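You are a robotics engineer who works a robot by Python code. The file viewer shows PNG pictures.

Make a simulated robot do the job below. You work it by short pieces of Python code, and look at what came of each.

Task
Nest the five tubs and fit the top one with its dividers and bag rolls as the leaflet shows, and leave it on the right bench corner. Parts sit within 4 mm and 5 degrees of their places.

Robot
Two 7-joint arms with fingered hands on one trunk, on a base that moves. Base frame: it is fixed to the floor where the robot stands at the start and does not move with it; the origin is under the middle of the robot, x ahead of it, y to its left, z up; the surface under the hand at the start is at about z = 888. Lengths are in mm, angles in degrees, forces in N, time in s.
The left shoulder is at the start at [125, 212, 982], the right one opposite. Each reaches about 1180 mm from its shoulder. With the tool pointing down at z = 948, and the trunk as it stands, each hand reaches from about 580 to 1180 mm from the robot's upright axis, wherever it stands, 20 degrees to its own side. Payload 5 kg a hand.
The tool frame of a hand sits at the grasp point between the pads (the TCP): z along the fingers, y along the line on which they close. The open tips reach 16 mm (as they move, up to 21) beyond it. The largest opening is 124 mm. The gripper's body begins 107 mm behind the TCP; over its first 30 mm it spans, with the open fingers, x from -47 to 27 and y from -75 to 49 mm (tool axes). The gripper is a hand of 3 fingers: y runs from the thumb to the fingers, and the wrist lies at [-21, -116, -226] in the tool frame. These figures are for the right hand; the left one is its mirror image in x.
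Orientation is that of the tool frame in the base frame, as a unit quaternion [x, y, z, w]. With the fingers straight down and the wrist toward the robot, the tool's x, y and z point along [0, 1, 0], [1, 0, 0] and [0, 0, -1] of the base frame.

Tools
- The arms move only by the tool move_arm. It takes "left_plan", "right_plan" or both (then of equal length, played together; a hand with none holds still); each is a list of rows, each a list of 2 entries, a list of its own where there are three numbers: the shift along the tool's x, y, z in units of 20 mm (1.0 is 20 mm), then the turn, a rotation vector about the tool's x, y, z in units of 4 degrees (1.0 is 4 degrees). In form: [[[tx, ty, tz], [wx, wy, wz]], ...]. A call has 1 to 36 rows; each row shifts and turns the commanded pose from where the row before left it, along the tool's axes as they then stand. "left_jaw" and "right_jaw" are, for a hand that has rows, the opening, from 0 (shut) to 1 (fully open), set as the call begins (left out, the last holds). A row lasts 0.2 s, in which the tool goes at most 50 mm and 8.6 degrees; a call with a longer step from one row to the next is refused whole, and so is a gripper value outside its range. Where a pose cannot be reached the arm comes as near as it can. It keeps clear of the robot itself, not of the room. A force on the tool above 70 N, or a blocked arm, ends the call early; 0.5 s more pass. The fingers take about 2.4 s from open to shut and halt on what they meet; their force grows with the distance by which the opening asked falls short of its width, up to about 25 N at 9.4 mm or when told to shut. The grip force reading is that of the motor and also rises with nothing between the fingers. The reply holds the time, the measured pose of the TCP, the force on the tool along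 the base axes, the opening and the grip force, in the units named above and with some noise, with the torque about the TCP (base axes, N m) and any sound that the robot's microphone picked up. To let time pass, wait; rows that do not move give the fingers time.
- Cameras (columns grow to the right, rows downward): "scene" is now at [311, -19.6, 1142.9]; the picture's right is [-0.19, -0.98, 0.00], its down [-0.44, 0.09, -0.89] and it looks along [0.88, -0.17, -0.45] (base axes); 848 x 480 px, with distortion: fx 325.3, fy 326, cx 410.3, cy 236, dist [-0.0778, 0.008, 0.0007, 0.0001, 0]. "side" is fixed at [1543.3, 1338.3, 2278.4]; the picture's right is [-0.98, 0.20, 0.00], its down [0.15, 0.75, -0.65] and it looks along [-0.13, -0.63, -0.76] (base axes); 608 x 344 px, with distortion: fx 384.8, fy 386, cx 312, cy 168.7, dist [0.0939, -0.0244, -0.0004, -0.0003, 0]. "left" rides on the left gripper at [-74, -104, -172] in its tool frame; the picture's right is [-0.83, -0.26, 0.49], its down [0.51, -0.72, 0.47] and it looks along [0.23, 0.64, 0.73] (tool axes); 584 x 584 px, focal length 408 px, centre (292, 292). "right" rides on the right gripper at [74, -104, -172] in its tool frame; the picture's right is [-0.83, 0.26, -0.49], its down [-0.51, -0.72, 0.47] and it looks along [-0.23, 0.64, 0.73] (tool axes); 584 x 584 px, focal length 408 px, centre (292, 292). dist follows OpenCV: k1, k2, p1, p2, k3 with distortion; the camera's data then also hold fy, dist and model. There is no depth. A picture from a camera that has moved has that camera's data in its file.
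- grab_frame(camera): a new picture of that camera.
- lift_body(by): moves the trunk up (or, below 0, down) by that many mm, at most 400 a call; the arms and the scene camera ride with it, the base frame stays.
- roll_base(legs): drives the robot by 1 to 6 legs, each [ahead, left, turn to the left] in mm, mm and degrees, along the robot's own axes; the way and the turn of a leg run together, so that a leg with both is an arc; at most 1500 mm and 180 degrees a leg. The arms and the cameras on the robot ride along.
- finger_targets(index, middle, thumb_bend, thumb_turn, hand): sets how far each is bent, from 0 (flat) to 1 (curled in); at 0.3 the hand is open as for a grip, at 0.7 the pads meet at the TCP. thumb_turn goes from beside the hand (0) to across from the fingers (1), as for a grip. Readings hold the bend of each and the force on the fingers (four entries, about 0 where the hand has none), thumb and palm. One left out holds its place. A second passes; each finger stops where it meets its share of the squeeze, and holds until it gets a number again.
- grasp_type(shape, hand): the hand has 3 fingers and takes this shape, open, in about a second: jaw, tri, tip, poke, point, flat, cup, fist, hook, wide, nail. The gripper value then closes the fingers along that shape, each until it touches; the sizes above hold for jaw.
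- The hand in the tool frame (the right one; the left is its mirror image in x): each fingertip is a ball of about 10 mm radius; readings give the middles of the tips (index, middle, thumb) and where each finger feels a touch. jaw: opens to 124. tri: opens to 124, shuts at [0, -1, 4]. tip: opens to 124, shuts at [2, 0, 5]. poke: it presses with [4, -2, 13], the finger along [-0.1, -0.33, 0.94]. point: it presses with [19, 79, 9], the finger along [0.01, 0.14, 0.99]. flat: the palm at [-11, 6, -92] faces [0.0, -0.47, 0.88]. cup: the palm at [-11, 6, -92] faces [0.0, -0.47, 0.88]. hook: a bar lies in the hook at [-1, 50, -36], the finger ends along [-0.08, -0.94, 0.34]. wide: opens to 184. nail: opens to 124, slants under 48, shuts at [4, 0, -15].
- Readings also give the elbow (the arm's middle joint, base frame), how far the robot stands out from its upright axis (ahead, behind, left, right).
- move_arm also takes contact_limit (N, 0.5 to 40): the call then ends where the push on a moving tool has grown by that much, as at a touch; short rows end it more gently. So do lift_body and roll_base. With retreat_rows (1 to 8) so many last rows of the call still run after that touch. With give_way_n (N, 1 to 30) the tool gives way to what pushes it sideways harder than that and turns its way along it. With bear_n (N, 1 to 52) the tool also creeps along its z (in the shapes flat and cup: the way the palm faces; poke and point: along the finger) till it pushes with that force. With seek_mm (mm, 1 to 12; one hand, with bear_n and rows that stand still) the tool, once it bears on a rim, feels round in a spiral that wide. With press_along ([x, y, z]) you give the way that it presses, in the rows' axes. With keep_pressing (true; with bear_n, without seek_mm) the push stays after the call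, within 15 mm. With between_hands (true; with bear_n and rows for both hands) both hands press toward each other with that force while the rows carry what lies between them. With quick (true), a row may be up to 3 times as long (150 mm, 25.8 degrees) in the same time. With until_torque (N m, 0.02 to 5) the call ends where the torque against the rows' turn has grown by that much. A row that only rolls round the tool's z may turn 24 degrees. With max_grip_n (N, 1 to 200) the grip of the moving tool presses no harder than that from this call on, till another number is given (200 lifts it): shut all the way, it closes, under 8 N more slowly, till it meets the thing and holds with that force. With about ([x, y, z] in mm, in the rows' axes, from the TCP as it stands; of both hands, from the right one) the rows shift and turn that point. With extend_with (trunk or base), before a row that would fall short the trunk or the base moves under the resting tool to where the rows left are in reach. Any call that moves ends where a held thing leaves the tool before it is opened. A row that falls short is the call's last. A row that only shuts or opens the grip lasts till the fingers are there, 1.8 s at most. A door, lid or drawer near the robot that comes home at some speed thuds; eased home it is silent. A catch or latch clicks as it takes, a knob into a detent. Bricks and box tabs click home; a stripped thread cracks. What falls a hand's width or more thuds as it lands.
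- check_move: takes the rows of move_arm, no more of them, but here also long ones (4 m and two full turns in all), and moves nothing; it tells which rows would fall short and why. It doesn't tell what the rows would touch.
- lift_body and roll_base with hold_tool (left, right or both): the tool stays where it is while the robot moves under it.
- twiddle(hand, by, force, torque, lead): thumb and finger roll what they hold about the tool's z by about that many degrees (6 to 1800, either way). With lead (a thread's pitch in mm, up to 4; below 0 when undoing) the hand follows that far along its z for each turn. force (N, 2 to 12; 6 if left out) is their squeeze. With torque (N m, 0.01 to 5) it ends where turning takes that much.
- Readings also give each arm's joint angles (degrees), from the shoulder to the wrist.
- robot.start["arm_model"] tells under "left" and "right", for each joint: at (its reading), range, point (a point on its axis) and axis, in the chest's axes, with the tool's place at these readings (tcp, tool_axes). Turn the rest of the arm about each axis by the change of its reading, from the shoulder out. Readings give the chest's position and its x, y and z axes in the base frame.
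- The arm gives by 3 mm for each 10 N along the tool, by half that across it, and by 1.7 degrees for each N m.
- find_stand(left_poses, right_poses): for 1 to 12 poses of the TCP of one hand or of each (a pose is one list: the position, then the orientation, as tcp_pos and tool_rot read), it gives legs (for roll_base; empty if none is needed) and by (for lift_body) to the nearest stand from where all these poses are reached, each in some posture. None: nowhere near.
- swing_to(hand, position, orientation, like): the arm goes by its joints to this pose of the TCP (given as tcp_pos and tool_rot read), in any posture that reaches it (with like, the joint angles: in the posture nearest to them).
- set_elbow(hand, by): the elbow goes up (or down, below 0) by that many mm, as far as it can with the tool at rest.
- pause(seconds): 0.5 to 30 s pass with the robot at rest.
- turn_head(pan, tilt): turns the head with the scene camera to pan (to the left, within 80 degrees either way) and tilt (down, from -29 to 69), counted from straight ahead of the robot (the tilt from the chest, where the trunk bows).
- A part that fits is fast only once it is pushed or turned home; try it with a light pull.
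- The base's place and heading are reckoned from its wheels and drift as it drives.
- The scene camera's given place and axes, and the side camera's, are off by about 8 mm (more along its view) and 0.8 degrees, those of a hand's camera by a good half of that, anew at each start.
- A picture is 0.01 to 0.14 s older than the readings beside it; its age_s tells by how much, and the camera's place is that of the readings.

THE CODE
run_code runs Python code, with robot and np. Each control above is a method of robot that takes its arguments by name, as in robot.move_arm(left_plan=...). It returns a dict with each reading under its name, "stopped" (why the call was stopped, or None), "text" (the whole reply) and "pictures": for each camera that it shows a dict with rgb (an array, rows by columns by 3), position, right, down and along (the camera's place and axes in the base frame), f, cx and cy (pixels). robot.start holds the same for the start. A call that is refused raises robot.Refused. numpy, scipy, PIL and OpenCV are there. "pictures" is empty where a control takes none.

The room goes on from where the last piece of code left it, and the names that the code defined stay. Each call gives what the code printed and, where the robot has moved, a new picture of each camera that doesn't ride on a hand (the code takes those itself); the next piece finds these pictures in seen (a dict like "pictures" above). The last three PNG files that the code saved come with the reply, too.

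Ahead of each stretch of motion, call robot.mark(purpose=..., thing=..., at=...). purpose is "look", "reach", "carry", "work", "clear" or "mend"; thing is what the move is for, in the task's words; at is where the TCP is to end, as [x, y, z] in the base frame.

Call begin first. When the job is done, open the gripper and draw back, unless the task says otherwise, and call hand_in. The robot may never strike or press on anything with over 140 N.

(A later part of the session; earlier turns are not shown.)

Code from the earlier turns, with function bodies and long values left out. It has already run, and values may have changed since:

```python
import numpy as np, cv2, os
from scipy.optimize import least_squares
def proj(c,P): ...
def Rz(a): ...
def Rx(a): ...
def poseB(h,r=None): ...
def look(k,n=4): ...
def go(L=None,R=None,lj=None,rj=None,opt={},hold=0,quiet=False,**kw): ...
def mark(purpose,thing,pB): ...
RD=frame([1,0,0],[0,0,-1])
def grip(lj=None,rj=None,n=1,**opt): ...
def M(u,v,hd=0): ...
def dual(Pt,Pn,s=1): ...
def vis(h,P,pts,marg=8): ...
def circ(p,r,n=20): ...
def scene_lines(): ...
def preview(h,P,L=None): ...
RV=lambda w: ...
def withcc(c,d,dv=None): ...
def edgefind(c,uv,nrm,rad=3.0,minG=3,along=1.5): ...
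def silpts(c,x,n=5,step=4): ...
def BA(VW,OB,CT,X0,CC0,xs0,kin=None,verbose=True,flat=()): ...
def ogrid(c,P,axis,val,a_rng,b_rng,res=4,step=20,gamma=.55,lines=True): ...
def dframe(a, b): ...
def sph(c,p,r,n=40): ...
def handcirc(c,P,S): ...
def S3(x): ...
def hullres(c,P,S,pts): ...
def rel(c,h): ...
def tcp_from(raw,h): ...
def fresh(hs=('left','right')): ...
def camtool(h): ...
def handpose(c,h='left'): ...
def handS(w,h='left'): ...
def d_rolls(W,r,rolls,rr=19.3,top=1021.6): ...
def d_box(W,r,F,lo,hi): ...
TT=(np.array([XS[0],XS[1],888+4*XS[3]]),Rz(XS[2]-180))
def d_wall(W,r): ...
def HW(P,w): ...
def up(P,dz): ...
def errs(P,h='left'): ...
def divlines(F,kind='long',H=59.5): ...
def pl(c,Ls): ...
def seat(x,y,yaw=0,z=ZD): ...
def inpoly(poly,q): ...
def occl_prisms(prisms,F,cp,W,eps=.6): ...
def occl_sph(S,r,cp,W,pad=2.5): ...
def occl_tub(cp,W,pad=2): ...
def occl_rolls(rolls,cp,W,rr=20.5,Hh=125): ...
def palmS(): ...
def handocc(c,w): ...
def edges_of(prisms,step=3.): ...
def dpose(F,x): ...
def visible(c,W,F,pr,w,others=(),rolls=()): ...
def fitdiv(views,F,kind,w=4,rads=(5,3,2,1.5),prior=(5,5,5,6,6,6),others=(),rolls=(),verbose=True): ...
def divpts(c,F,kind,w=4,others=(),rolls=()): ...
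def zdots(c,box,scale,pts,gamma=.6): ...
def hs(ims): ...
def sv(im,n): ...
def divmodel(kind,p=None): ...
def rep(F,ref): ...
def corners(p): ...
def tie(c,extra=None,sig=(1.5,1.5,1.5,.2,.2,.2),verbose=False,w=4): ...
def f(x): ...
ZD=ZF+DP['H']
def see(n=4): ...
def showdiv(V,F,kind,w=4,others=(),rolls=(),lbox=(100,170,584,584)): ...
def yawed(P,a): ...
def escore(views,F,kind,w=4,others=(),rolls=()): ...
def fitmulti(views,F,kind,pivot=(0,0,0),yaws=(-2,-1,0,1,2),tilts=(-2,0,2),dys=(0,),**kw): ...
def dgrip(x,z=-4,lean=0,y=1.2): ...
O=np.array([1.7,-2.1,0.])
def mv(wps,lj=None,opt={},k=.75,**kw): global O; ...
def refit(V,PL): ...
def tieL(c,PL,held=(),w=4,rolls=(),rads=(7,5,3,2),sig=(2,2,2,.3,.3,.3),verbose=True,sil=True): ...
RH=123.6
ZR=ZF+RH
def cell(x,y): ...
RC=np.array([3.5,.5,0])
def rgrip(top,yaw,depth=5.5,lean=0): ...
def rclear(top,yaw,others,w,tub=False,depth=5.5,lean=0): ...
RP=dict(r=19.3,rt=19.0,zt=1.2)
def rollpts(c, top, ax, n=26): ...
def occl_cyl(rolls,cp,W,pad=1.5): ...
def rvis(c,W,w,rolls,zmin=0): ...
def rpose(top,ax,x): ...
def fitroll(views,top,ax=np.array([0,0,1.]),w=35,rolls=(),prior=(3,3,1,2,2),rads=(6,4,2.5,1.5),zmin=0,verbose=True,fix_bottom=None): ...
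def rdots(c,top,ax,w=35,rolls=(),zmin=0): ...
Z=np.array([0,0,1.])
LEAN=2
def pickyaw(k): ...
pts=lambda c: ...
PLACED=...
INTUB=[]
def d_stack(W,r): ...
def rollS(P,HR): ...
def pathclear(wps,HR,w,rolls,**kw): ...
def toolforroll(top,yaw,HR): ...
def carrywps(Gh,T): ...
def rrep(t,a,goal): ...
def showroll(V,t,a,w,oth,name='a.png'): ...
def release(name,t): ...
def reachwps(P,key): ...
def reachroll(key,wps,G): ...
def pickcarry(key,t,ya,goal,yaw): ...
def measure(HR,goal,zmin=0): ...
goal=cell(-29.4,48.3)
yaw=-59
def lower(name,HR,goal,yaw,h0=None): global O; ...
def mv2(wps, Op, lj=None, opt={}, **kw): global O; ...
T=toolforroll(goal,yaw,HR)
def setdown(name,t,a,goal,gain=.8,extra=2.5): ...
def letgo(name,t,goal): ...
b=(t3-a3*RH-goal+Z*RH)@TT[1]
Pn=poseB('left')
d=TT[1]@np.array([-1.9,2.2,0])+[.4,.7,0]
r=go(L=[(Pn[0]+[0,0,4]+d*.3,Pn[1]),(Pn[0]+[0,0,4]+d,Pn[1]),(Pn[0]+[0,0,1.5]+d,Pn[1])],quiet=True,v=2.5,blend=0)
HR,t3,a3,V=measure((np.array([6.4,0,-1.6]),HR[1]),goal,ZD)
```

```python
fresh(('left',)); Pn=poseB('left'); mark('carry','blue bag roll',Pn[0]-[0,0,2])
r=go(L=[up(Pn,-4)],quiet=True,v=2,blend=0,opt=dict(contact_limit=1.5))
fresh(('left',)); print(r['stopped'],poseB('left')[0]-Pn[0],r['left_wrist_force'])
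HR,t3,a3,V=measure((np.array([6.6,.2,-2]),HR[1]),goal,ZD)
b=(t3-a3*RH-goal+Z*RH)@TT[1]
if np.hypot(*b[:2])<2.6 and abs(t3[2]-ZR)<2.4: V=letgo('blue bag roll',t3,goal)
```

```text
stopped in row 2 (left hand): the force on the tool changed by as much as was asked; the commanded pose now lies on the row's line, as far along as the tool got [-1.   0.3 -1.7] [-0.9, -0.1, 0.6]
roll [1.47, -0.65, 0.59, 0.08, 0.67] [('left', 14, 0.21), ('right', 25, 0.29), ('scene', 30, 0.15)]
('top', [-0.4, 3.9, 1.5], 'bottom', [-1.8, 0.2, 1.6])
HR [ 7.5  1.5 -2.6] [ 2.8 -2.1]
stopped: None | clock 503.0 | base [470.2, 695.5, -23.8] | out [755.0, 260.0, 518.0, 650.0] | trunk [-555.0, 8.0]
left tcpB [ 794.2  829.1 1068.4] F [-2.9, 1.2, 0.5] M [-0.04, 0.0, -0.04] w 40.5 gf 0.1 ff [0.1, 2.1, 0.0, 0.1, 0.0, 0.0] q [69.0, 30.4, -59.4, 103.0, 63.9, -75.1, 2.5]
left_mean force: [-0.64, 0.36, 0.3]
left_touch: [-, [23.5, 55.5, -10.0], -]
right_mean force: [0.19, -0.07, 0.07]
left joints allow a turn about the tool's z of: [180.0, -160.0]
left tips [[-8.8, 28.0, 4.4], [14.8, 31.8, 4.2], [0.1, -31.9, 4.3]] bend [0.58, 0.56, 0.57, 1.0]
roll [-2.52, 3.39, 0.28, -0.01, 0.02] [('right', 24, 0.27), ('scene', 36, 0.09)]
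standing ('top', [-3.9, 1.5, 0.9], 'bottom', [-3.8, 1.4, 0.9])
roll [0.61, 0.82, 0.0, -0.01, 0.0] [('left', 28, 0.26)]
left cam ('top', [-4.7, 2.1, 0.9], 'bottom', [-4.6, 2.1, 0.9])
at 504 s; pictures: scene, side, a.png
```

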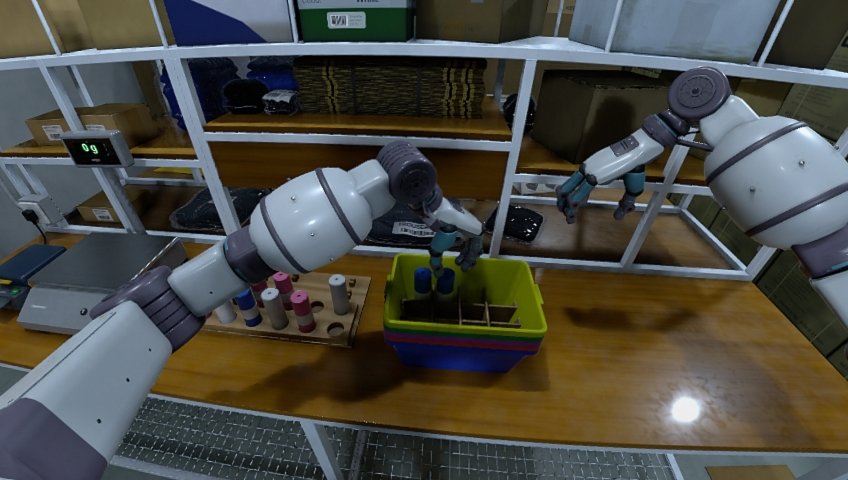

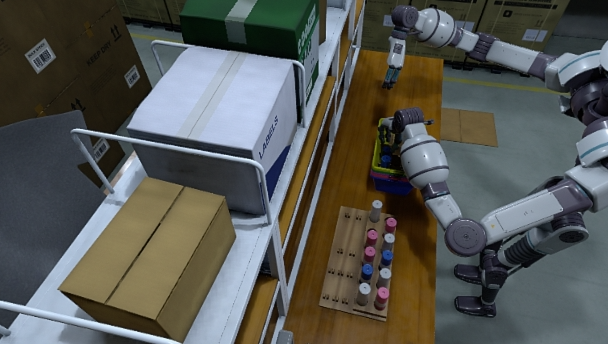

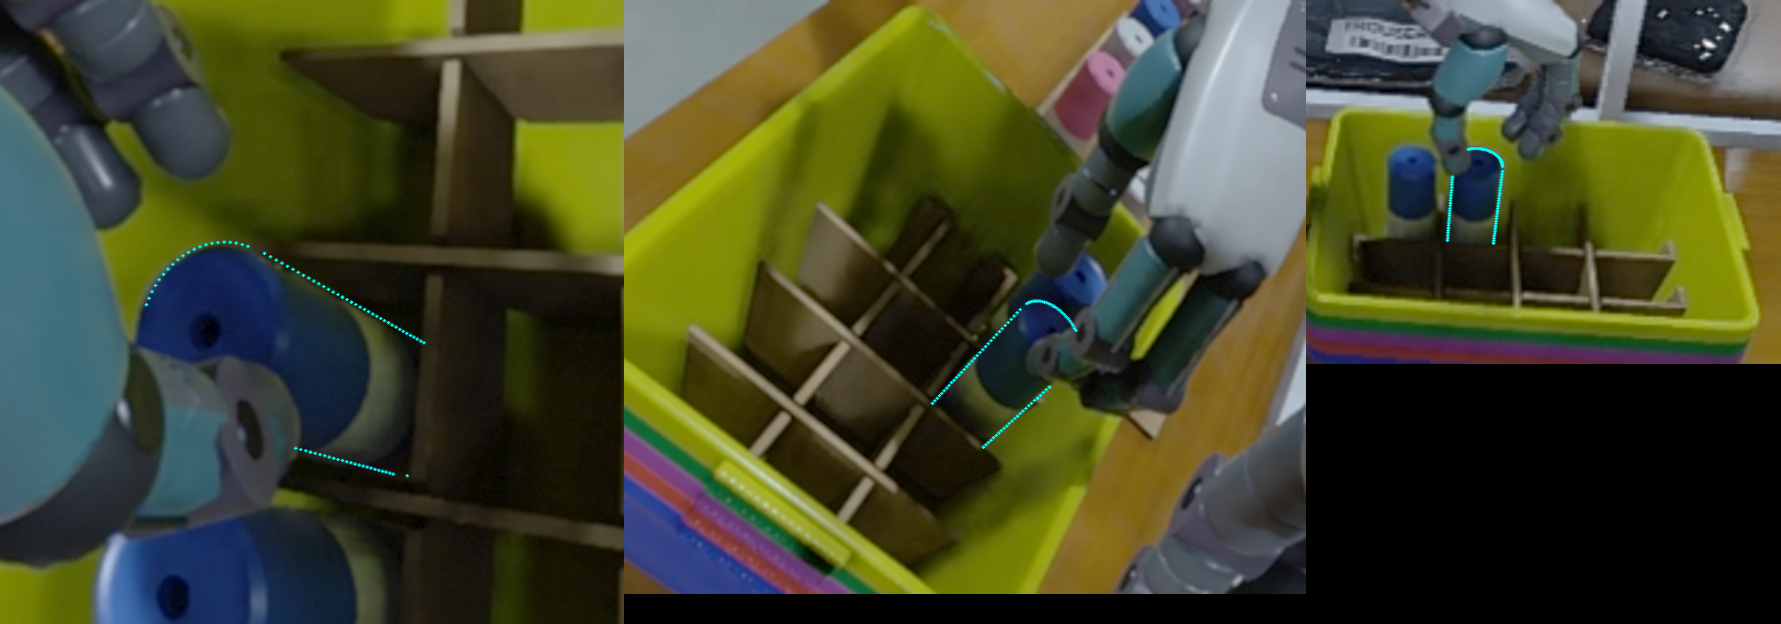

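```python
Pn=poseB('left'); Pr=(np.array([794.2,829.1,1068.4]),Pn[1])
a_=np.array([np.radians(1.2),np.radians(-2.4),-1]); a_/=np.linalg.norm(a_)
print('hover-based',rrep(Pr[0]+Pr[1]@np.array([5.7,-.1,-3.8]),Pr[1]@a_,goal))
V=see(8); l=V[0]
t4,a4=fitroll(V,INTUB[-1],Z,w=40,rolls=INTUB[:-1],prior=(3,3,.7,.3,.3),zmin=ZD); print(rrep(t4,a4,goal))
t0_,a0_=fitroll(V,INTUB[0],Z,w=40,rolls=INTUB[1:],prior=(3,3,.7,.3,.3),zmin=ZD); print(rrep(t0_,a0_,cell(-84.7,48.3)))
g=np.clip((l['rgb']/255.)**.6*300,0,255).astype(np.uint8); l2=dict(l); l2['rgb']=g
def ring(t,a,z,r,n=72):
    e1=np.cross(a,[1,0,0]); e1/=np.linalg.norm(e1); e2=np.cross(a,e1); th=np.linspace(0,2*np.pi,n,endpoint=False)
    return t-z*a+r*(np.outer(np.cos(th),e1)+np.outer(np.sin(th),e2)),np.outer(-np.sin(th),e1)+np.outer(np.cos(th),e2)
pts=np.concatenate([proj(l,ring(t4,a4,z,r,36)[0]) for z,r in((0,3),(42,19.3),(80,19.3))])
dv=np.concatenate([divpts(l,F,k,40,rolls=INTUB) for k,F in PLACED])
sv(hs([zdots(l2,(250,340,420,490),5.5,pts),zdots(l2,(250,270,500,520),3.3,dv)]),'a.png'); print(RP)
for yw in (-55,-59,-62,-65,-68): 
    G=rgrip(t4,yw,4.5,LEAN); W,rr=HW(G,40); G2=rgrip(goal,yw,4.5,LEAN); W2,_=HW(G2,40)
    print(yw,[round(float(x),1) for x in (d_rolls(W,rr,INTUB[:1]),d_wall(W,rr),d_rolls(W2,rr,INTUB[:1]),d_wall(W2,rr))])
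W,rr=HW(Pr,40.5); print('at release',d_wall(W,rr),d_rolls(W,rr,INTUB[:1]))
```

```text
hover-based ('top', [-1.7, 2.6, 2.5], 'bottom', [-4.6, 2.5, 2.5])
roll [0.19, 0.47, 0.04, -0.0, 0.02] [('left', 27, 0.67), ('right', 26, 0.28), ('scene', 36, 0.13)]
('top', [-4.3, 1.7, 0.9], 'bottom', [-4.3, 1.6, 0.9])
roll [-0.06, -0.72, 1.45, 0.02, 0.0] [('left', 26, 0.34), ('right', 21, 0.21), ('scene', 40, 0.25)]
('top', [-0.0, -1.6, 2.3], 'bottom', [-0.1, -1.6, 2.3])
{'r': 19.3, 'rt': 19.0, 'zt': 1.2}
-55 [1.9, 1.2, 6.0, 2.6]
-59 [-0.6, 3.1, 3.5, 4.6]
-62 [-2.4, 4.7, 1.7, 6.1]
-65 [-4.1, 6.3, -0.0, 7.8]
-68 [-5.8, 8.0, -1.7, 9.5]
at release 4.025293016037965 3.886224319405331
at 504 s; pictures: a.png
```

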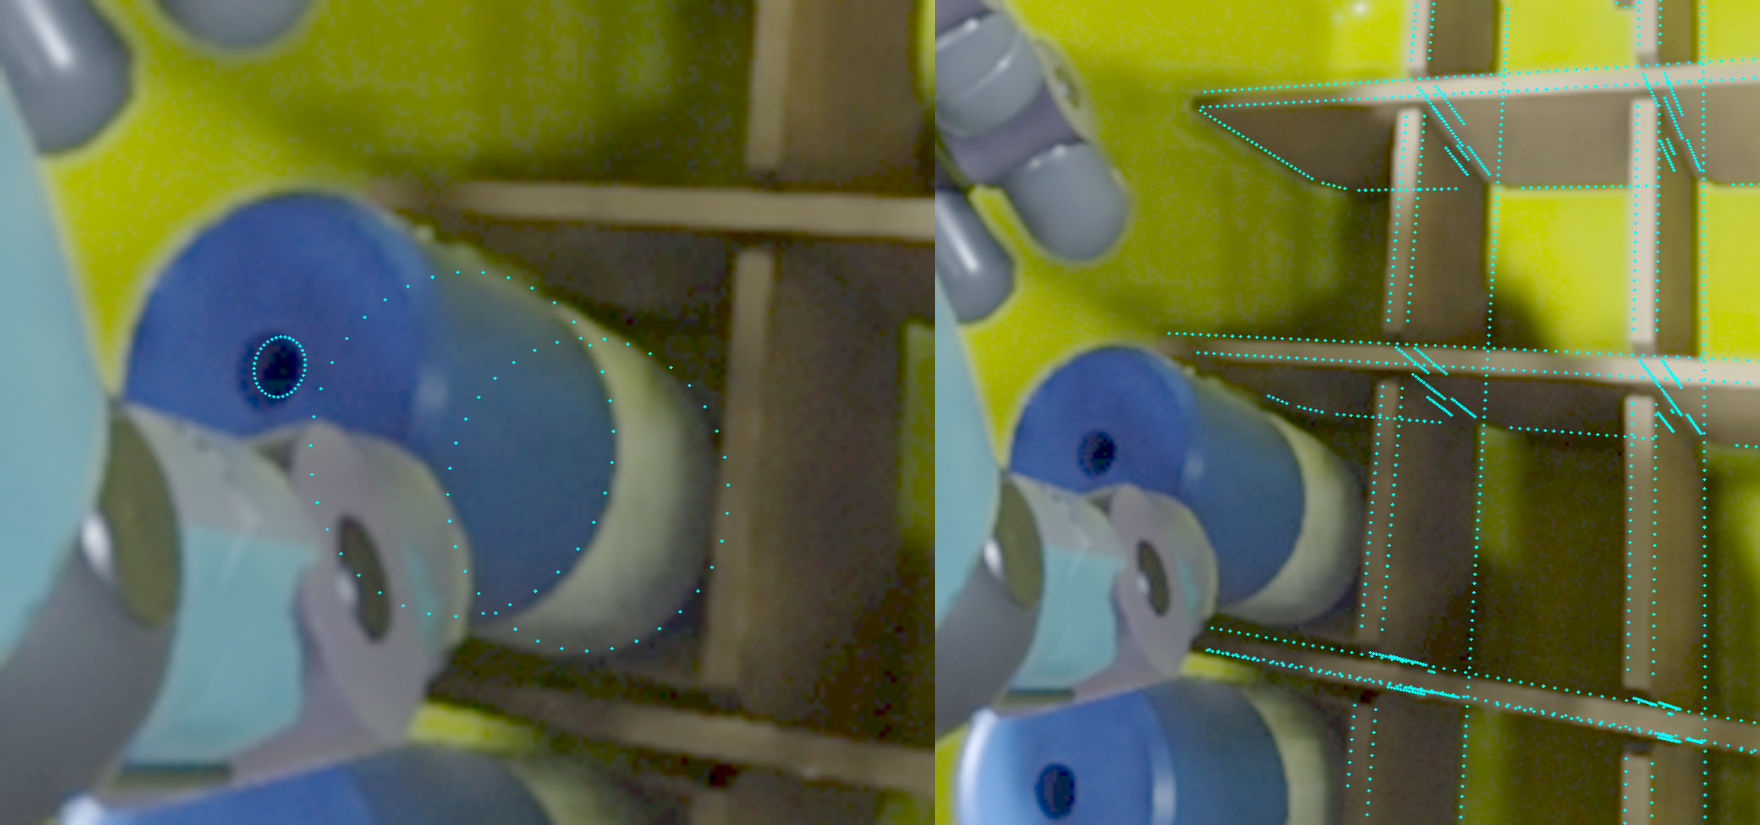

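```python
BP=dict(z1=42.5,z2=77.,rh=3.6,rb=19.3)
def bandpts(c,t,a,bp):
    cp=np.array(c['position']); d=cp-t; dp=d-(d@a)*a; e1=dp/np.linalg.norm(dp); e2=np.cross(a,e1); P_=[];T_=[];I=[]
    def arc(z,r,th,i): P_.append(t-z*a+r*(np.outer(np.cos(th),e1)+np.outer(np.sin(th),e2))); T_.append(np.outer(-np.sin(th),e1)+np.outer(np.cos(th),e2)); I.append(np.full(len(th),i))
    arc(bp['z1'],bp['rb'],np.linspace(-1.25,1.25,30),1); arc(bp['z2'],bp['rb'],np.linspace(-1.25,1.25,30),2); arc(0,bp['rh'],np.linspace(0,2*np.pi,20,endpoint=False),3)
    W,T=rollpts(c,t,a); P_.append(W); T_.append(T); I.append(np.zeros(len(W),int))
    return np.concatenate(P_),np.concatenate(T_),np.concatenate(I)
def fitband(c,top,ax,w,rolls,prior=(2,2,.7,3,3),cal=False,zmin=0,name=None):
    x=np.zeros(8); prior=np.r_[prior,(3,3,1) if cal else (1e-3,)*3]
    bp=lambda x:dict(BP,z1=BP['z1']+x[5],z2=BP['z2']+x[6],rh=BP['rh']+x[7])
    for rad in(3,2,1.5):
        W,T,I=bandpts(c,*rpose(top,ax,x),bp(x)); k=rvis(c,W,w,rolls,zmin); idx=np.where(k)[0]
        uv=proj(c,W[k]); t=proj(c,W[k]+T[k]*.2)-uv; t/=np.linalg.norm(t,axis=1)[:,None]; nr=np.c_[t[:,1],-t[:,0]]
        e,ok,g=edgefind(c,uv,nr,rad,minG=3,along=.7); idx,e,nr,wt=idx[ok],e[ok],nr[ok],np.minimum(1,g[ok]/12)
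        f0=lambda x:((proj(c,bandpts(c,*rpose(top,ax,x),bp(x))[0][idx])-e)*nr).sum(1)
        x=least_squares(lambda x:np.r_[f0(x)*wt,x/prior*.8],x,loss='cauchy',f_scale=.5).x
    r_=f0(x); print('band',x.round(2).tolist(),[(int(i),int((I[idx]==i).sum()),round(float(np.median(np.abs(r_[I[idx]==i]))),2)) for i in np.unique(I[idx])])
    if cal: BP.update(bp(x))
    if name:
        c2=dict(c); c2['rgb']=np.clip((c['rgb']/255.)**.6*300,0,255).astype(np.uint8); sv(zdots(c2,(235,320,425,490),5,proj(c,W[k])),name)
    return rpose(top,ax,x)
tb,ab=fitband(l,t4,Z,40,INTUB[:1],prior=(2,2,.1,.05,.05),cal=True,name='a.png'); print(BP,rrep(tb,ab,goal))
for s in range(3):
    l_=look('left',4); tb2,ab2=fitband(l_,tb+[.5,-.5,0],RV([.7,-.7,0])@Z,40,INTUB[:1]); print(rrep(tb2,ab2,goal))
```

```text
band [0.9, 0.57, 0.01, 0.0, 0.0, 3.9, 3.04, 0.13] [(0, 38, 0.5), (1, 24, 0.12), (2, 17, 0.17), (3, 20, 0.3)]
{'z1': np.float64(46.40279201857883), 'z2': np.float64(80.0413572699852), 'rh': np.float64(3.7263252321728313), 'rb': 19.3} ('top', [-4.9, 2.6, 0.9], 'bottom', [-4.9, 2.6, 0.9])
band [-0.37, 0.5, -0.01, -0.68, 0.93, -0.0, -0.0, 0.0] [(0, 38, 0.48), (1, 25, 0.12), (2, 21, 0.37), (3, 20, 0.15)]
('top', [-4.9, 2.7, 0.9], 'bottom', [-4.9, 2.2, 0.9])
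band [-0.38, 0.5, -0.01, -0.72, 0.92, -0.0, -0.0, 0.0] [(0, 36, 0.44), (1, 25, 0.15), (2, 16, 0.24), (3, 20, 0.14)]
('top', [-4.9, 2.7, 0.9], 'bottom', [-4.8, 2.2, 0.9])
band [-0.39, 0.51, 0.01, -0.68, 0.9, -0.0, -0.0, 0.0] [(0, 37, 0.49), (1, 25, 0.13), (2, 20, 0.34), (3, 20, 0.16)]
('top', [-4.9, 2.7, 0.9], 'bottom', [-4.9, 2.2, 0.9])
at 504 s; pictures: a.png
```

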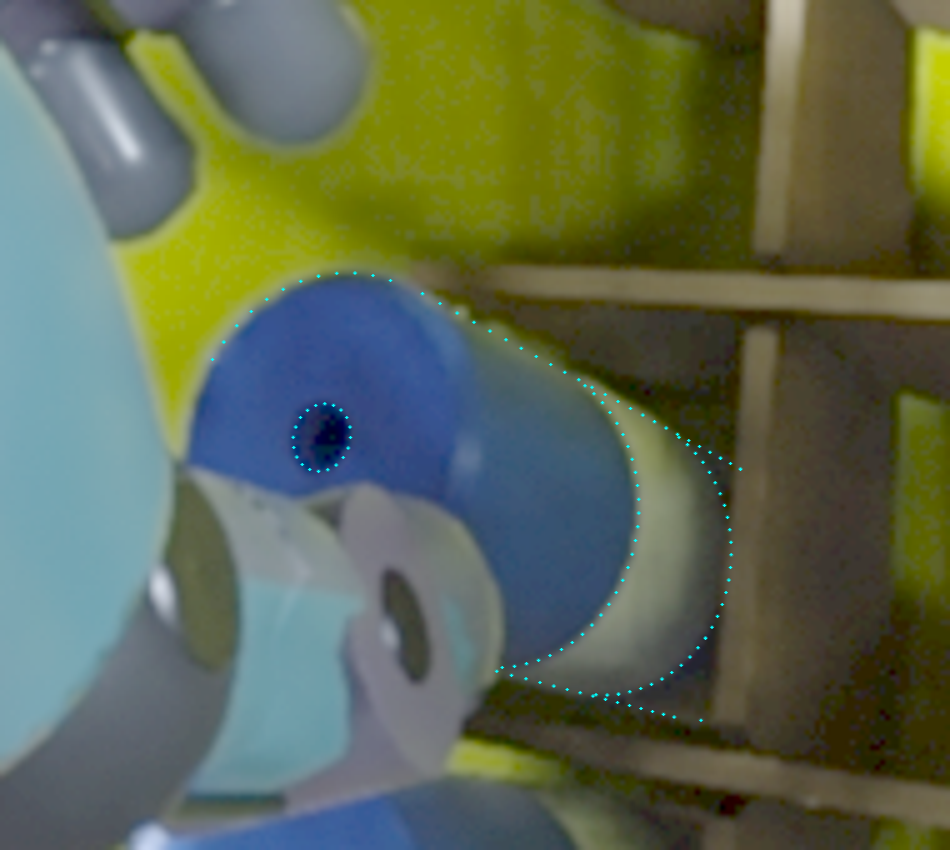

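```python
fresh(('left',)); Pn=poseB('left'); print(Pn[0]); O=np.array([-3.5,-1.2,0])+(Pn[0]-[794.2,829.1,1068.4+25]); print(O)
G=rgrip(tb,-58.5,5,LEAN); print(G[0]-Pn[0]); mark('mend','blue bag roll',G[0])
r=mv2([(*up(G,19),.5),G],O*[1,1,0]+[-.7,-.3,.7],lj=.31,v=8,blend=0,opt=dict(contact_limit=2))
print(r['left_finger forces'],r.get('left_touch'))
fresh(('left',)); Pn=poseB('left'); l=look('left',4); tb,ab=fitband(l,tb,Z,38,INTUB[:1],prior=(2,2,.3,1,1),name='a.png'); print(rrep(tb,ab,goal),(tb-Pn[0])@Pn[1])
```

```text
[ 793.4  827.2 1094.2]
[-4.3 -3.1  0.8]
[  2.2   6.5 -28.4]
stop: stopped in row 6 (left hand): the force on the tool changed  | t 505.8 | err [-0.1, 1.1, 10.6] [0.25, 0.13, 0.24] O [-4.5 -2.3  0. ] | F [-0.3, -0.1, 0.2] w 39.5 {}
[0.0, 0.5, 0.1, 0.1, 0.0, 0.1] [None, [24.2, 51.5, -1.5], None]
band [-1.25, -0.13, 0.0, -0.19, -0.03, -0.0, 0.0, -0.0] [(0, 32, 0.35), (1, 24, 0.29), (2, 15, 0.41), (3, 20, 0.09)]
('top', [-4.8, 1.3, 0.9], 'bottom', [-4.4, 1.4, 0.9]) [1.8 1.1 5.6]
at 506 s; pictures: scene, side, a.png
```

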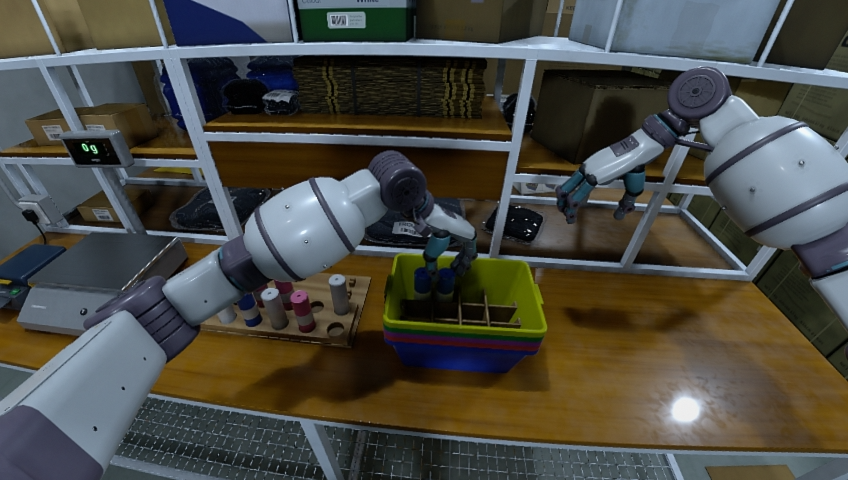

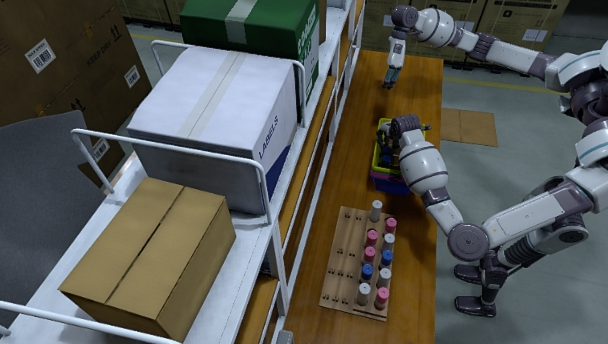

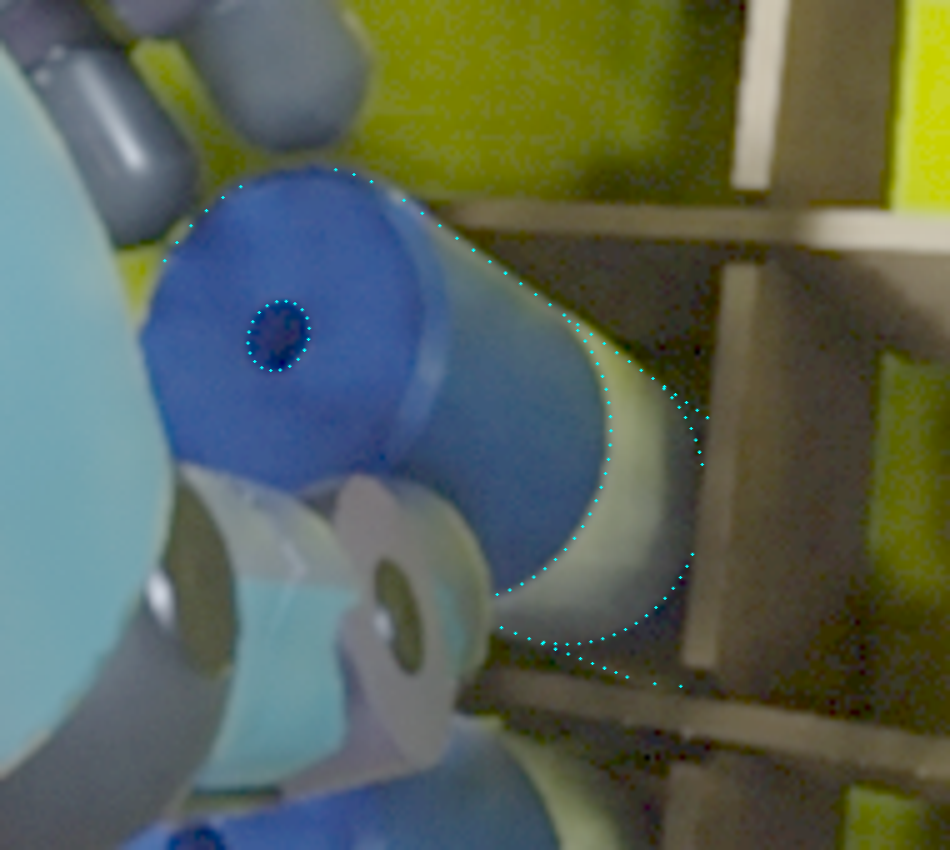

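```python
print(RC)
W,rr=HW(Pn,39.5); print('now',d_wall(W,rr))
def rgrip2(top,yaw,dep,rc=(5.2,.2),lean=LEAN):
    R=Rz(1.8+yaw)@RD@Rx(lean); return (top-R@np.array([rc[0],rc[1],-dep]),R)
for w in (39.5,36):
  for yw in (-58.5,-61,-63):
    G=rgrip2(tb,yw,4.5); W,rr=HW(G,w); W2,_=HW(rgrip2(goal,yw,4.5),w)
    print(w,yw,[round(float(x),1) for x in (d_rolls(W,rr,INTUB[:1]),d_wall(W,rr),d_rolls(W,rr,[tb]),d_rolls(W2,rr,INTUB[:1]),d_wall(W2,rr))])
```

```text
[3.5 0.5 0. ]
now 5.233288361559856
39.5 -58.5 [1.3, 4.6, 1.7, 5.5, 5.8]
39.5 -61 [-0.2, 5.9, 1.7, 3.9, 7.1]
39.5 -63 [-1.4, 7.0, 1.7, 2.7, 8.2]
36 -58.5 [1.8, 5.5, 0.0, 6.0, 6.6]
36 -61 [0.4, 6.7, 0.0, 4.5, 7.9]
36 -63 [-0.7, 7.8, 0.0, 3.3, 8.9]
at 506 s; pictures: none, as the robot has not moved
```

```python
_handS0=handS
def handS(w,h='left'):
    S=_handS0(w,'left'); g=w/2; th=np.linspace(0,2*np.pi,12,endpoint=False); ex=[]
    for x in(22.5,-15.5): ex.append(np.c_[np.full(12,x),45+.95*(g-20)+9*np.cos(th),-10+9*np.sin(th),np.full(12,2.)])
    S=np.concatenate([S]+ex)
    if h=='right': S[:,0]*=-1
    return S
W,rr=HW(Pn,39.5); print('now',d_wall(W,rr)); W,rr=HW(Pr,40.5); print('at release',d_wall(W,rr))
G=rgrip2(tb,-60.5,4.5); W,rr=HW(G,35.5); print(d_wall(W,rr),d_rolls(W,rr,INTUB[:1]),G[0]-Pn[0])
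mark('mend','blue bag roll',G[0])
r=mv2([(*up(G,9.5),.6),G],O*[.8,.8,0]+[0,0,.5],lj=.283,v=4,blend=0,opt=dict(contact_limit=2.5))
print(r['left_finger forces'],r.get('left_touch'))
fresh(('left',)); Pn=poseB('left'); l=look('left',4); tb,ab=fitband(l,tb,Z,35,INTUB[:1],prior=(2,2,.3,1,1),name='a.png'); print(rrep(tb,ab,goal),(tb-Pn[0])@Pn[1])
```

```text
now 0.17671499254581757
at release -0.6556510434178597
2.357345064787059 0.7812695409955985 [ -2.6  -2.1 -10.1]
stop: stopped in row 4 (left hand): the force on the tool changed  | t 507.2 | err [-1.3, -1.0, 9.1] [-0.08, 0.06, 0.18] O [-4.5 -2.8  0. ] | F [-0.6, -0.7, 2.5] w 33.8 {}
[0.1, 1.3, 0.1, 0.0, 1.8, 0.0] [None, [14.2, 17.5, 7.5], [2.3, -17.9, 8.6]]
band [-2.13, -1.35, 0.01, -0.03, -0.52, -0.0, -0.0, -0.0] [(0, 27, 0.3), (1, 21, 0.18), (2, 9, 0.36), (3, 20, 0.13)]
('top', [-3.5, -0.8, 0.9], 'bottom', [-3.4, 0.3, 0.9]) [4.3 0.4 4.6]
at 507 s; pictures: scene, side, a.png
```

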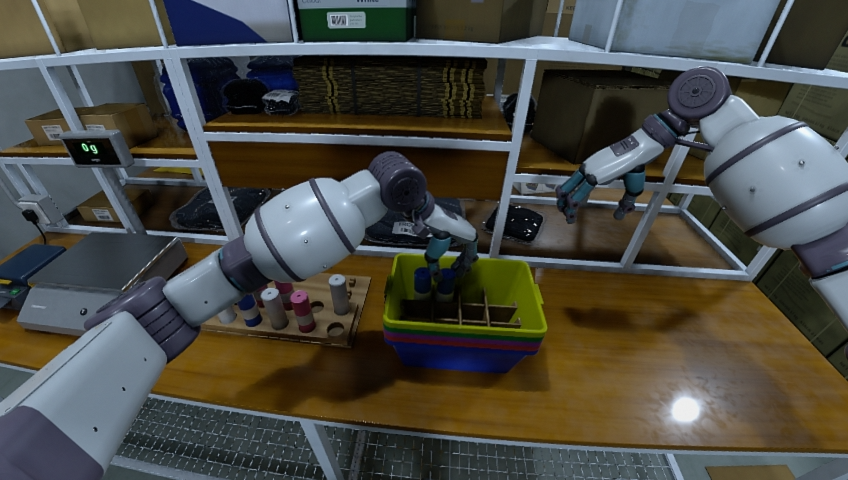

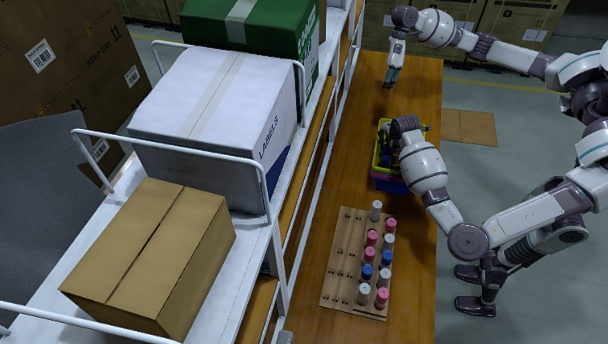

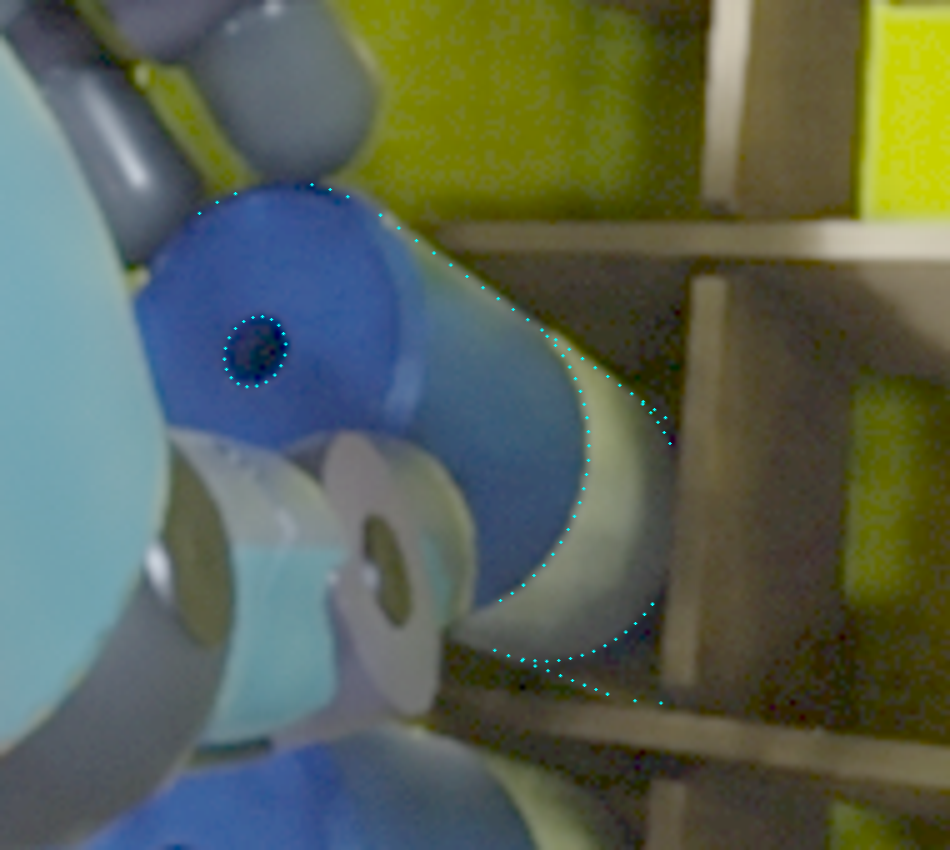

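```python
G=(Pn[0]+[0,0,-9.],Pn[1]); mark('mend','blue bag roll',G[0])
r=go(L=[up(Pn,-1),up(Pn,-5),G],lj=.322,quiet=True,v=4,blend=0,opt=dict(contact_limit=3)); print(r['stopped'],r['left_grip_width'],r['left_finger forces'],r.get('left_touch'),r['left_wrist_force'])
fresh(('left',)); Pn=poseB('left'); l=look('left',4); tb,ab=fitband(l,tb,Z,39,INTUB[:1],prior=(2,2,.3,1,1),name='a.png'); print(rrep(tb,ab,goal),(tb-Pn[0])@Pn[1],Pn[0]-G[0])
def tiegrid(c,w,rolls,verbose=True):
    # shift of the divider grid as this camera sees it (tub frame)
    x=np.zeros(3); E=[]
    for kind,F in PLACED:
        pr=divmodel(kind); Pm,Tm=edges_of(pr,3.); W=Pm@F[1].T+F[0]; T_=Tm@F[1].T
        k=(W[:,2]>ZD-1)&(np.abs(T_[:,2])<.1); W,T_=W[k],T_[k]
        k=visible(c,W,F,pr,w,[(k2,F2) for k2,F2 in PLACED if F2 is not F],rolls); E.append((W[k],T_[k]))
    W=np.concatenate([e[0] for e in E]); T_=np.concatenate([e[1] for e in E])
    for rad in(2.5,2,1.5):
        uv=proj(c,W+x); t=proj(c,W+x+T_)-uv; t/=np.linalg.norm(t,axis=1)[:,None]; nr=np.c_[t[:,1],-t[:,0]]
        e,ok,g=edgefind(c,uv,nr,rad,minG=5)
        f=lambda x:np.r_[((proj(c,W[ok]+x)-e[ok])*nr[ok]).sum(1)*np.minimum(1,g[ok]/15),x/[2,2,.15]]
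        x=least_squares(f,x,loss='cauchy',f_scale=.6).x
    if verbose: print('grid seen at',(x@TT[1]).round(2).tolist(),int(ok.sum()),round(float(np.median(np.abs(f(x)))),2))
    return x
gx=tiegrid(l,39,INTUB)
```

```text
None 38.3 [0.0, 0.1, 0.0, 0.1, 0.1, 0.0] None [0.7, -0.6, -0.3]
band [2.84, 0.73, 0.0, 0.01, 0.8, 0.0, 0.0, -0.0] [(0, 29, 0.29), (1, 1, 1.23), (2, 6, 0.64), (3, 5, 0.39)]
('top', [-4.2, 2.0, 0.9], 'bottom', [-4.2, 0.3, 1.0]) [ 6.8  0.1 -3.9] [ 0.6 -0.6  0.5]
grid seen at [0.08, 1.39, -0.62] 473 0.33
at 508 s; pictures: scene, side, a.png
```

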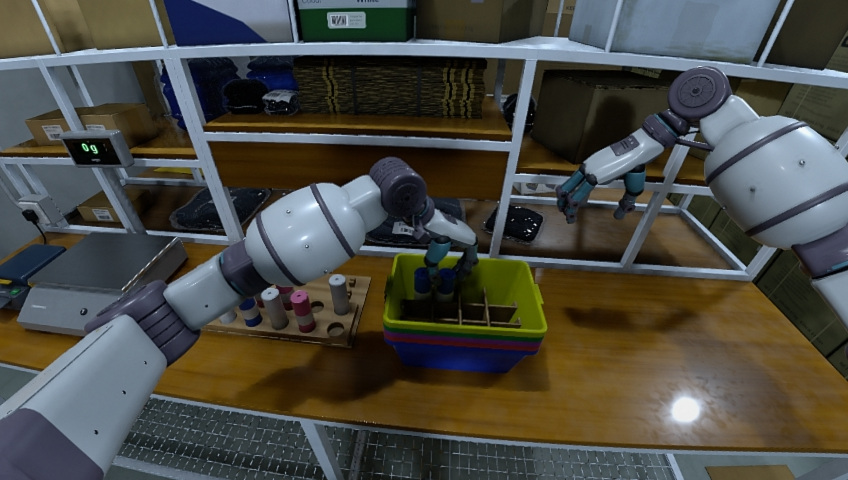

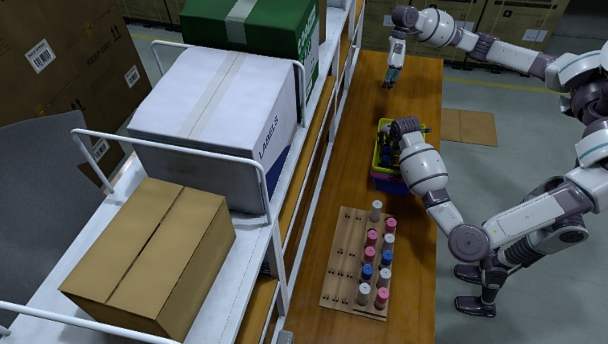

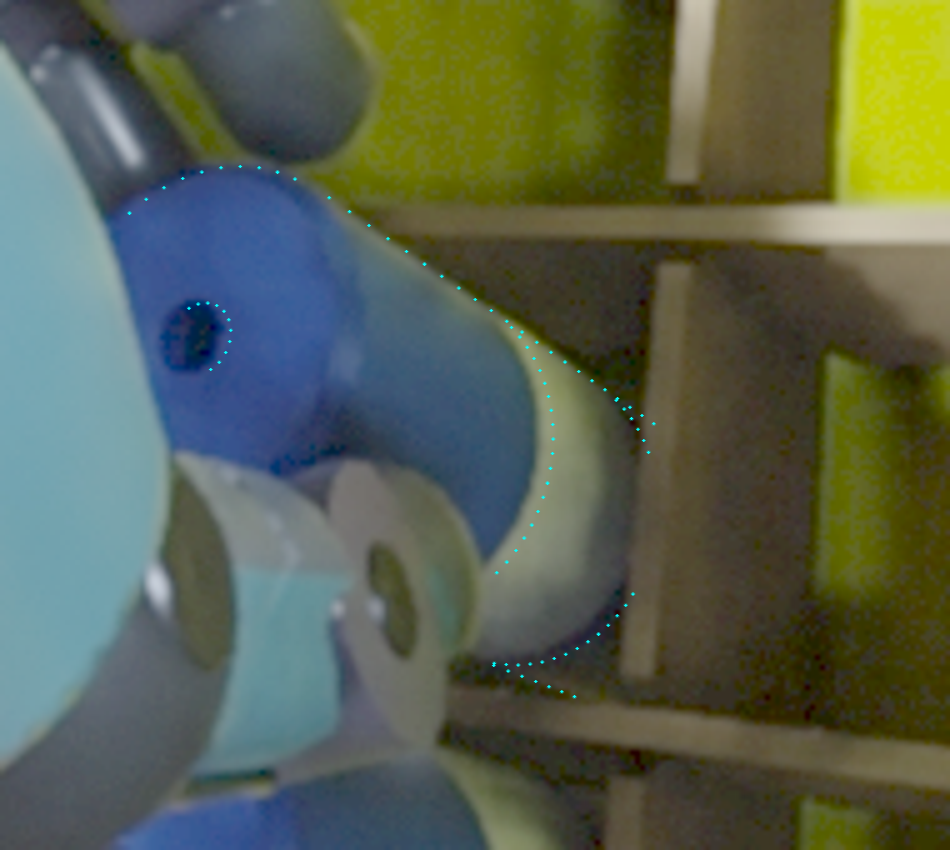

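```python
def seeL(w,rolls=None,n=4):
    fresh(('left',)); P=poseB('left'); l=look('left',n); gx=tiegrid(l,w,INTUB if rolls is None else rolls)
    l['position']=np.array(l['position'])-gx; return l,(P[0]-gx,P[1])
def fitband(c,top,ax,w,rolls,prior=(2,2,.7,3,3),cal=False,zmin=0,name=None,rads=(6,4,2.5,1.5)):
    x=np.zeros(8); prior=np.r_[prior,(3,3,1) if cal else (1e-3,)*3]
    bp=lambda x:dict(BP,z1=BP['z1']+x[5],z2=BP['z2']+x[6],rh=BP['rh']+x[7])
    for rad in rads:
        W,T,I=bandpts(c,*rpose(top,ax,x),bp(x)); k=rvis(c,W,w,rolls,zmin); idx=np.where(k)[0]
        uv=proj(c,W[k]); t=proj(c,W[k]+T[k]*.2)-uv; t/=np.linalg.norm(t,axis=1)[:,None]; nr=np.c_[t[:,1],-t[:,0]]
        e,ok,g=edgefind(c,uv,nr,rad,minG=3,along=.7); idx,e,nr,wt=idx[ok],e[ok],nr[ok],np.minimum(1,g[ok]/12)
        f0=lambda x:((proj(c,bandpts(c,*rpose(top,ax,x),bp(x))[0][idx])-e)*nr).sum(1)
        x=least_squares(lambda x:np.r_[f0(x)*wt,x/prior*.8],x,loss='cauchy',f_scale=max(.5,rad/3)).x
    r_=f0(x); print('band',x[:8 if cal else 5].round(2).tolist(),[(int(i),int((I[idx]==i).sum()),round(float(np.median(np.abs(r_[I[idx]==i]))),2)) for i in np.unique(I[idx])])
    if cal: BP.update(bp(x))
    if name:
        c2=dict(c); c2['rgb']=np.clip((c['rgb']/255.)**.6*300,0,255).astype(np.uint8); sv(zdots(c2,(235,320,425,490),4,proj(c,W[k])),name)
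    return rpose(top,ax,x)
l,Pt=seeL(38.5)
tb,ab=fitband(l,np.r_[t4[:2],ZR],Z,38.5,INTUB[:1],prior=(2,2,1,1,1),name='a.png'); print(rrep(tb,ab,goal),(tb-Pt[0])@Pt[1])
H0=((tb-Pt[0])@Pt[1],ab@Pt[1]); b0=tb-ab*RH
r=grip(lj=0,n=3,max_grip_n=10)
l,Pt=seeL(31); tc,ac=fitband(l,Pt[0]+Pt[1]@np.array([5.7,0,H0[0][2]]),Z,31,INTUB[:1],prior=(2,2,.7,2,2),name='b.png'); print(rrep(tc,ac,goal),(tc-Pt[0])@Pt[1])
```

```text
grid seen at [0.08, 1.39, -0.61] 475 0.34
band [0.4, -0.53, 0.19, -0.37, 0.39] [(0, 27, 0.43), (1, 19, 0.22), (2, 15, 0.38), (3, 13, 0.11)]
('top', [-3.8, 2.0, 0.2], 'bottom', [-3.0, 1.2, 0.2]) [ 7.8  1.2 -2.6]
stopped: None | clock 509.6 | base [470.2, 695.5, -23.8] | out [755.0, 260.0, 524.0, 650.0] | trunk [-555.0, 8.0]
left tcpB [ 792.   831.2 1066.1] F [0.1, -0.2, -0.6] M [-0.02, -0.02, 0.01] w 29.1 gf 9.8 ff [4.4, 4.5, 0.1, 0.1, 8.6, 0.0] q [67.5, 31.1, -57.8, 102.8, 66.2, -73.6, 0.1]
left_mean force: [-0.27, -0.12, 0.05]
left_touch: [[-3.8, 16.4, 5.0], [14.0, 19.1, 4.9], [2.1, -17.3, 3.6]]
right_mean force: [-0.21, -0.09, 0.12]
left joints allow a turn about the tool's z of: [170.0, -160.0]
left tips [[-9.2, 20.8, 5.3], [15.5, 26.0, 4.6], [0.2, -24.9, 2.9]] bend [0.63, 0.59, 0.6, 1.0]
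grid seen at [0.07, 1.47, -0.43] 483 0.34
band [2.7, -0.01, 0.35, 0.02, 0.84] [(0, 26, 0.38), (1, 19, 0.22), (2, 17, 0.39), (3, 12, 0.17)]
('top', [-3.5, 2.4, 0.2], 'bottom', [-3.6, 0.6, 0.2]) [ 8.   1.4 -3. ]
at 510 s; pictures: scene, side, a.png, b.png
```

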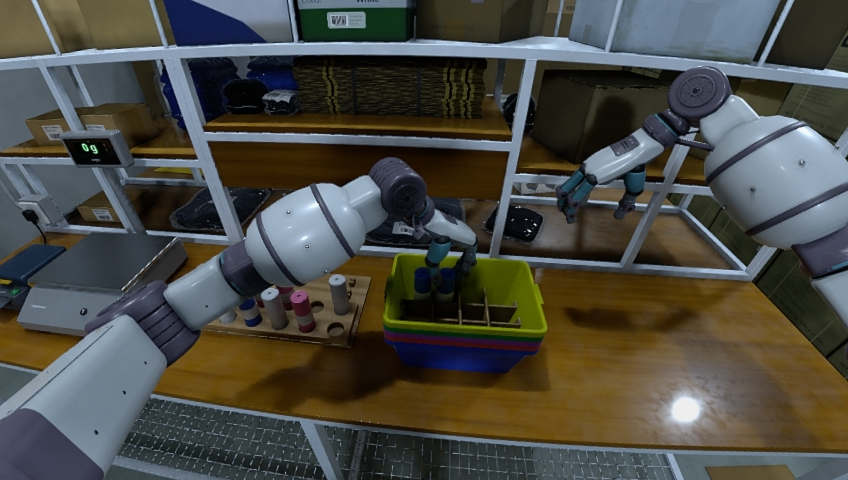

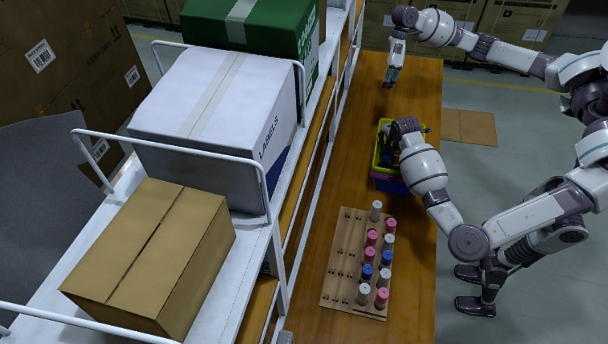

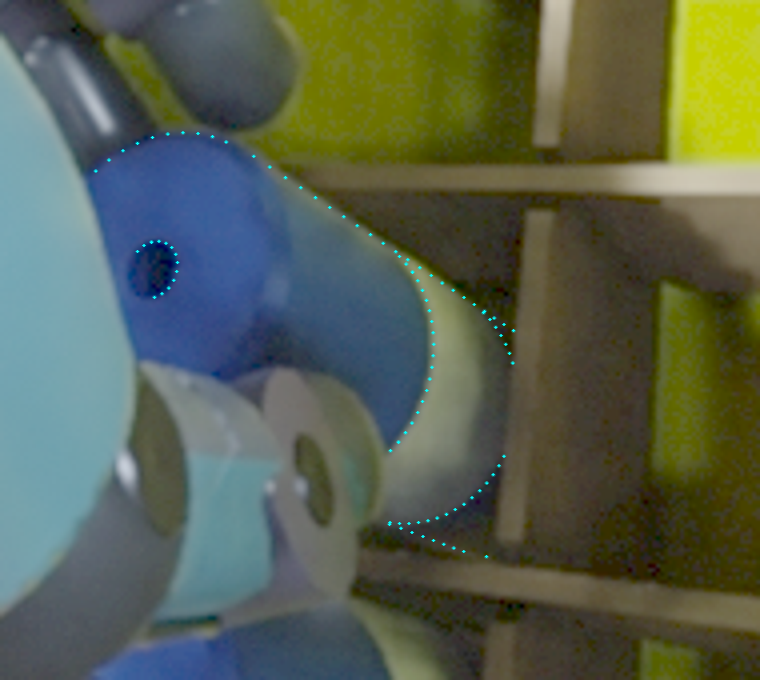

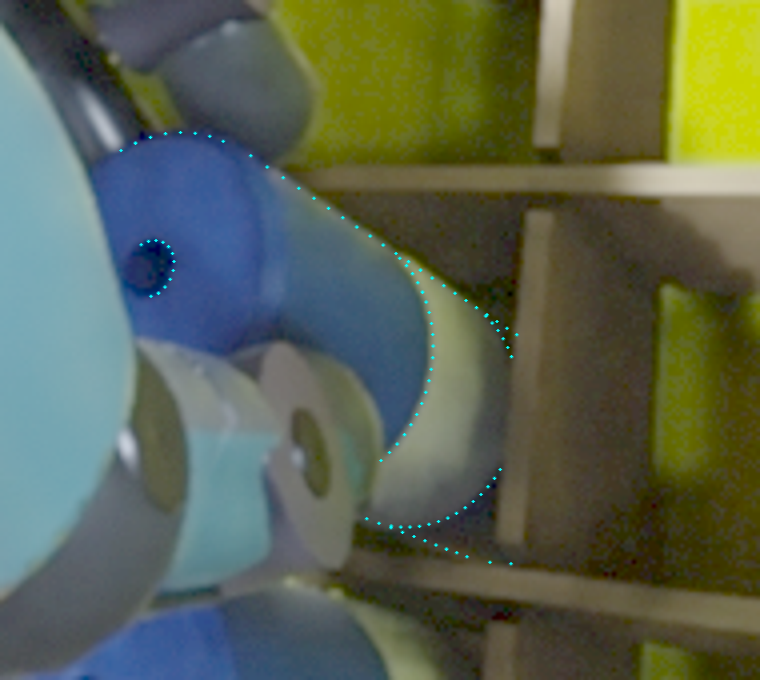

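```python
HRc=((tc-Pt[0])@Pt[1],ac@Pt[1]); Pt0=Pt
fresh(('left',)); Pn=poseB('left'); d=TT[1]@np.array([3.6,-1.5,0]); mark('mend','blue bag roll',Pn[0]+d)
r=go(L=[(Pn[0]+[0,0,3.5]+d*.3,Pn[1]),(Pn[0]+[0,0,4]+d,Pn[1]),(Pn[0]+[0,0,1.5]+d,Pn[1])],quiet=True,v=2.5,blend=0)
l,Pt=seeL(30); print((Pt[0]-Pt0[0])@TT[1],r['left_wrist_force'])
tc,ac=fitband(l,Pt[0]+Pt[1]@HRc[0],Pt[1]@HRc[1],30,INTUB[:1],prior=(1,1,.5,2,2),name='b.png'); print(rrep(tc,ac,goal),(tc-Pt[0])@Pt[1])
```

```text
grid seen at [-0.35, -0.55, -2.24] 475 0.3
[ 3.8 -1.7  1.2] [0.1, -0.8, -1.0]
band [0.14, 0.46, 0.02, -0.11, 0.24] [(0, 26, 0.37), (1, 18, 0.18), (2, 14, 0.49), (3, 4, 0.2)]
('top', [-0.1, 0.9, 1.4], 'bottom', [-0.1, -1.6, 1.4]) [ 8.4  1.1 -3. ]
at 511 s; pictures: scene, side, b.png
```

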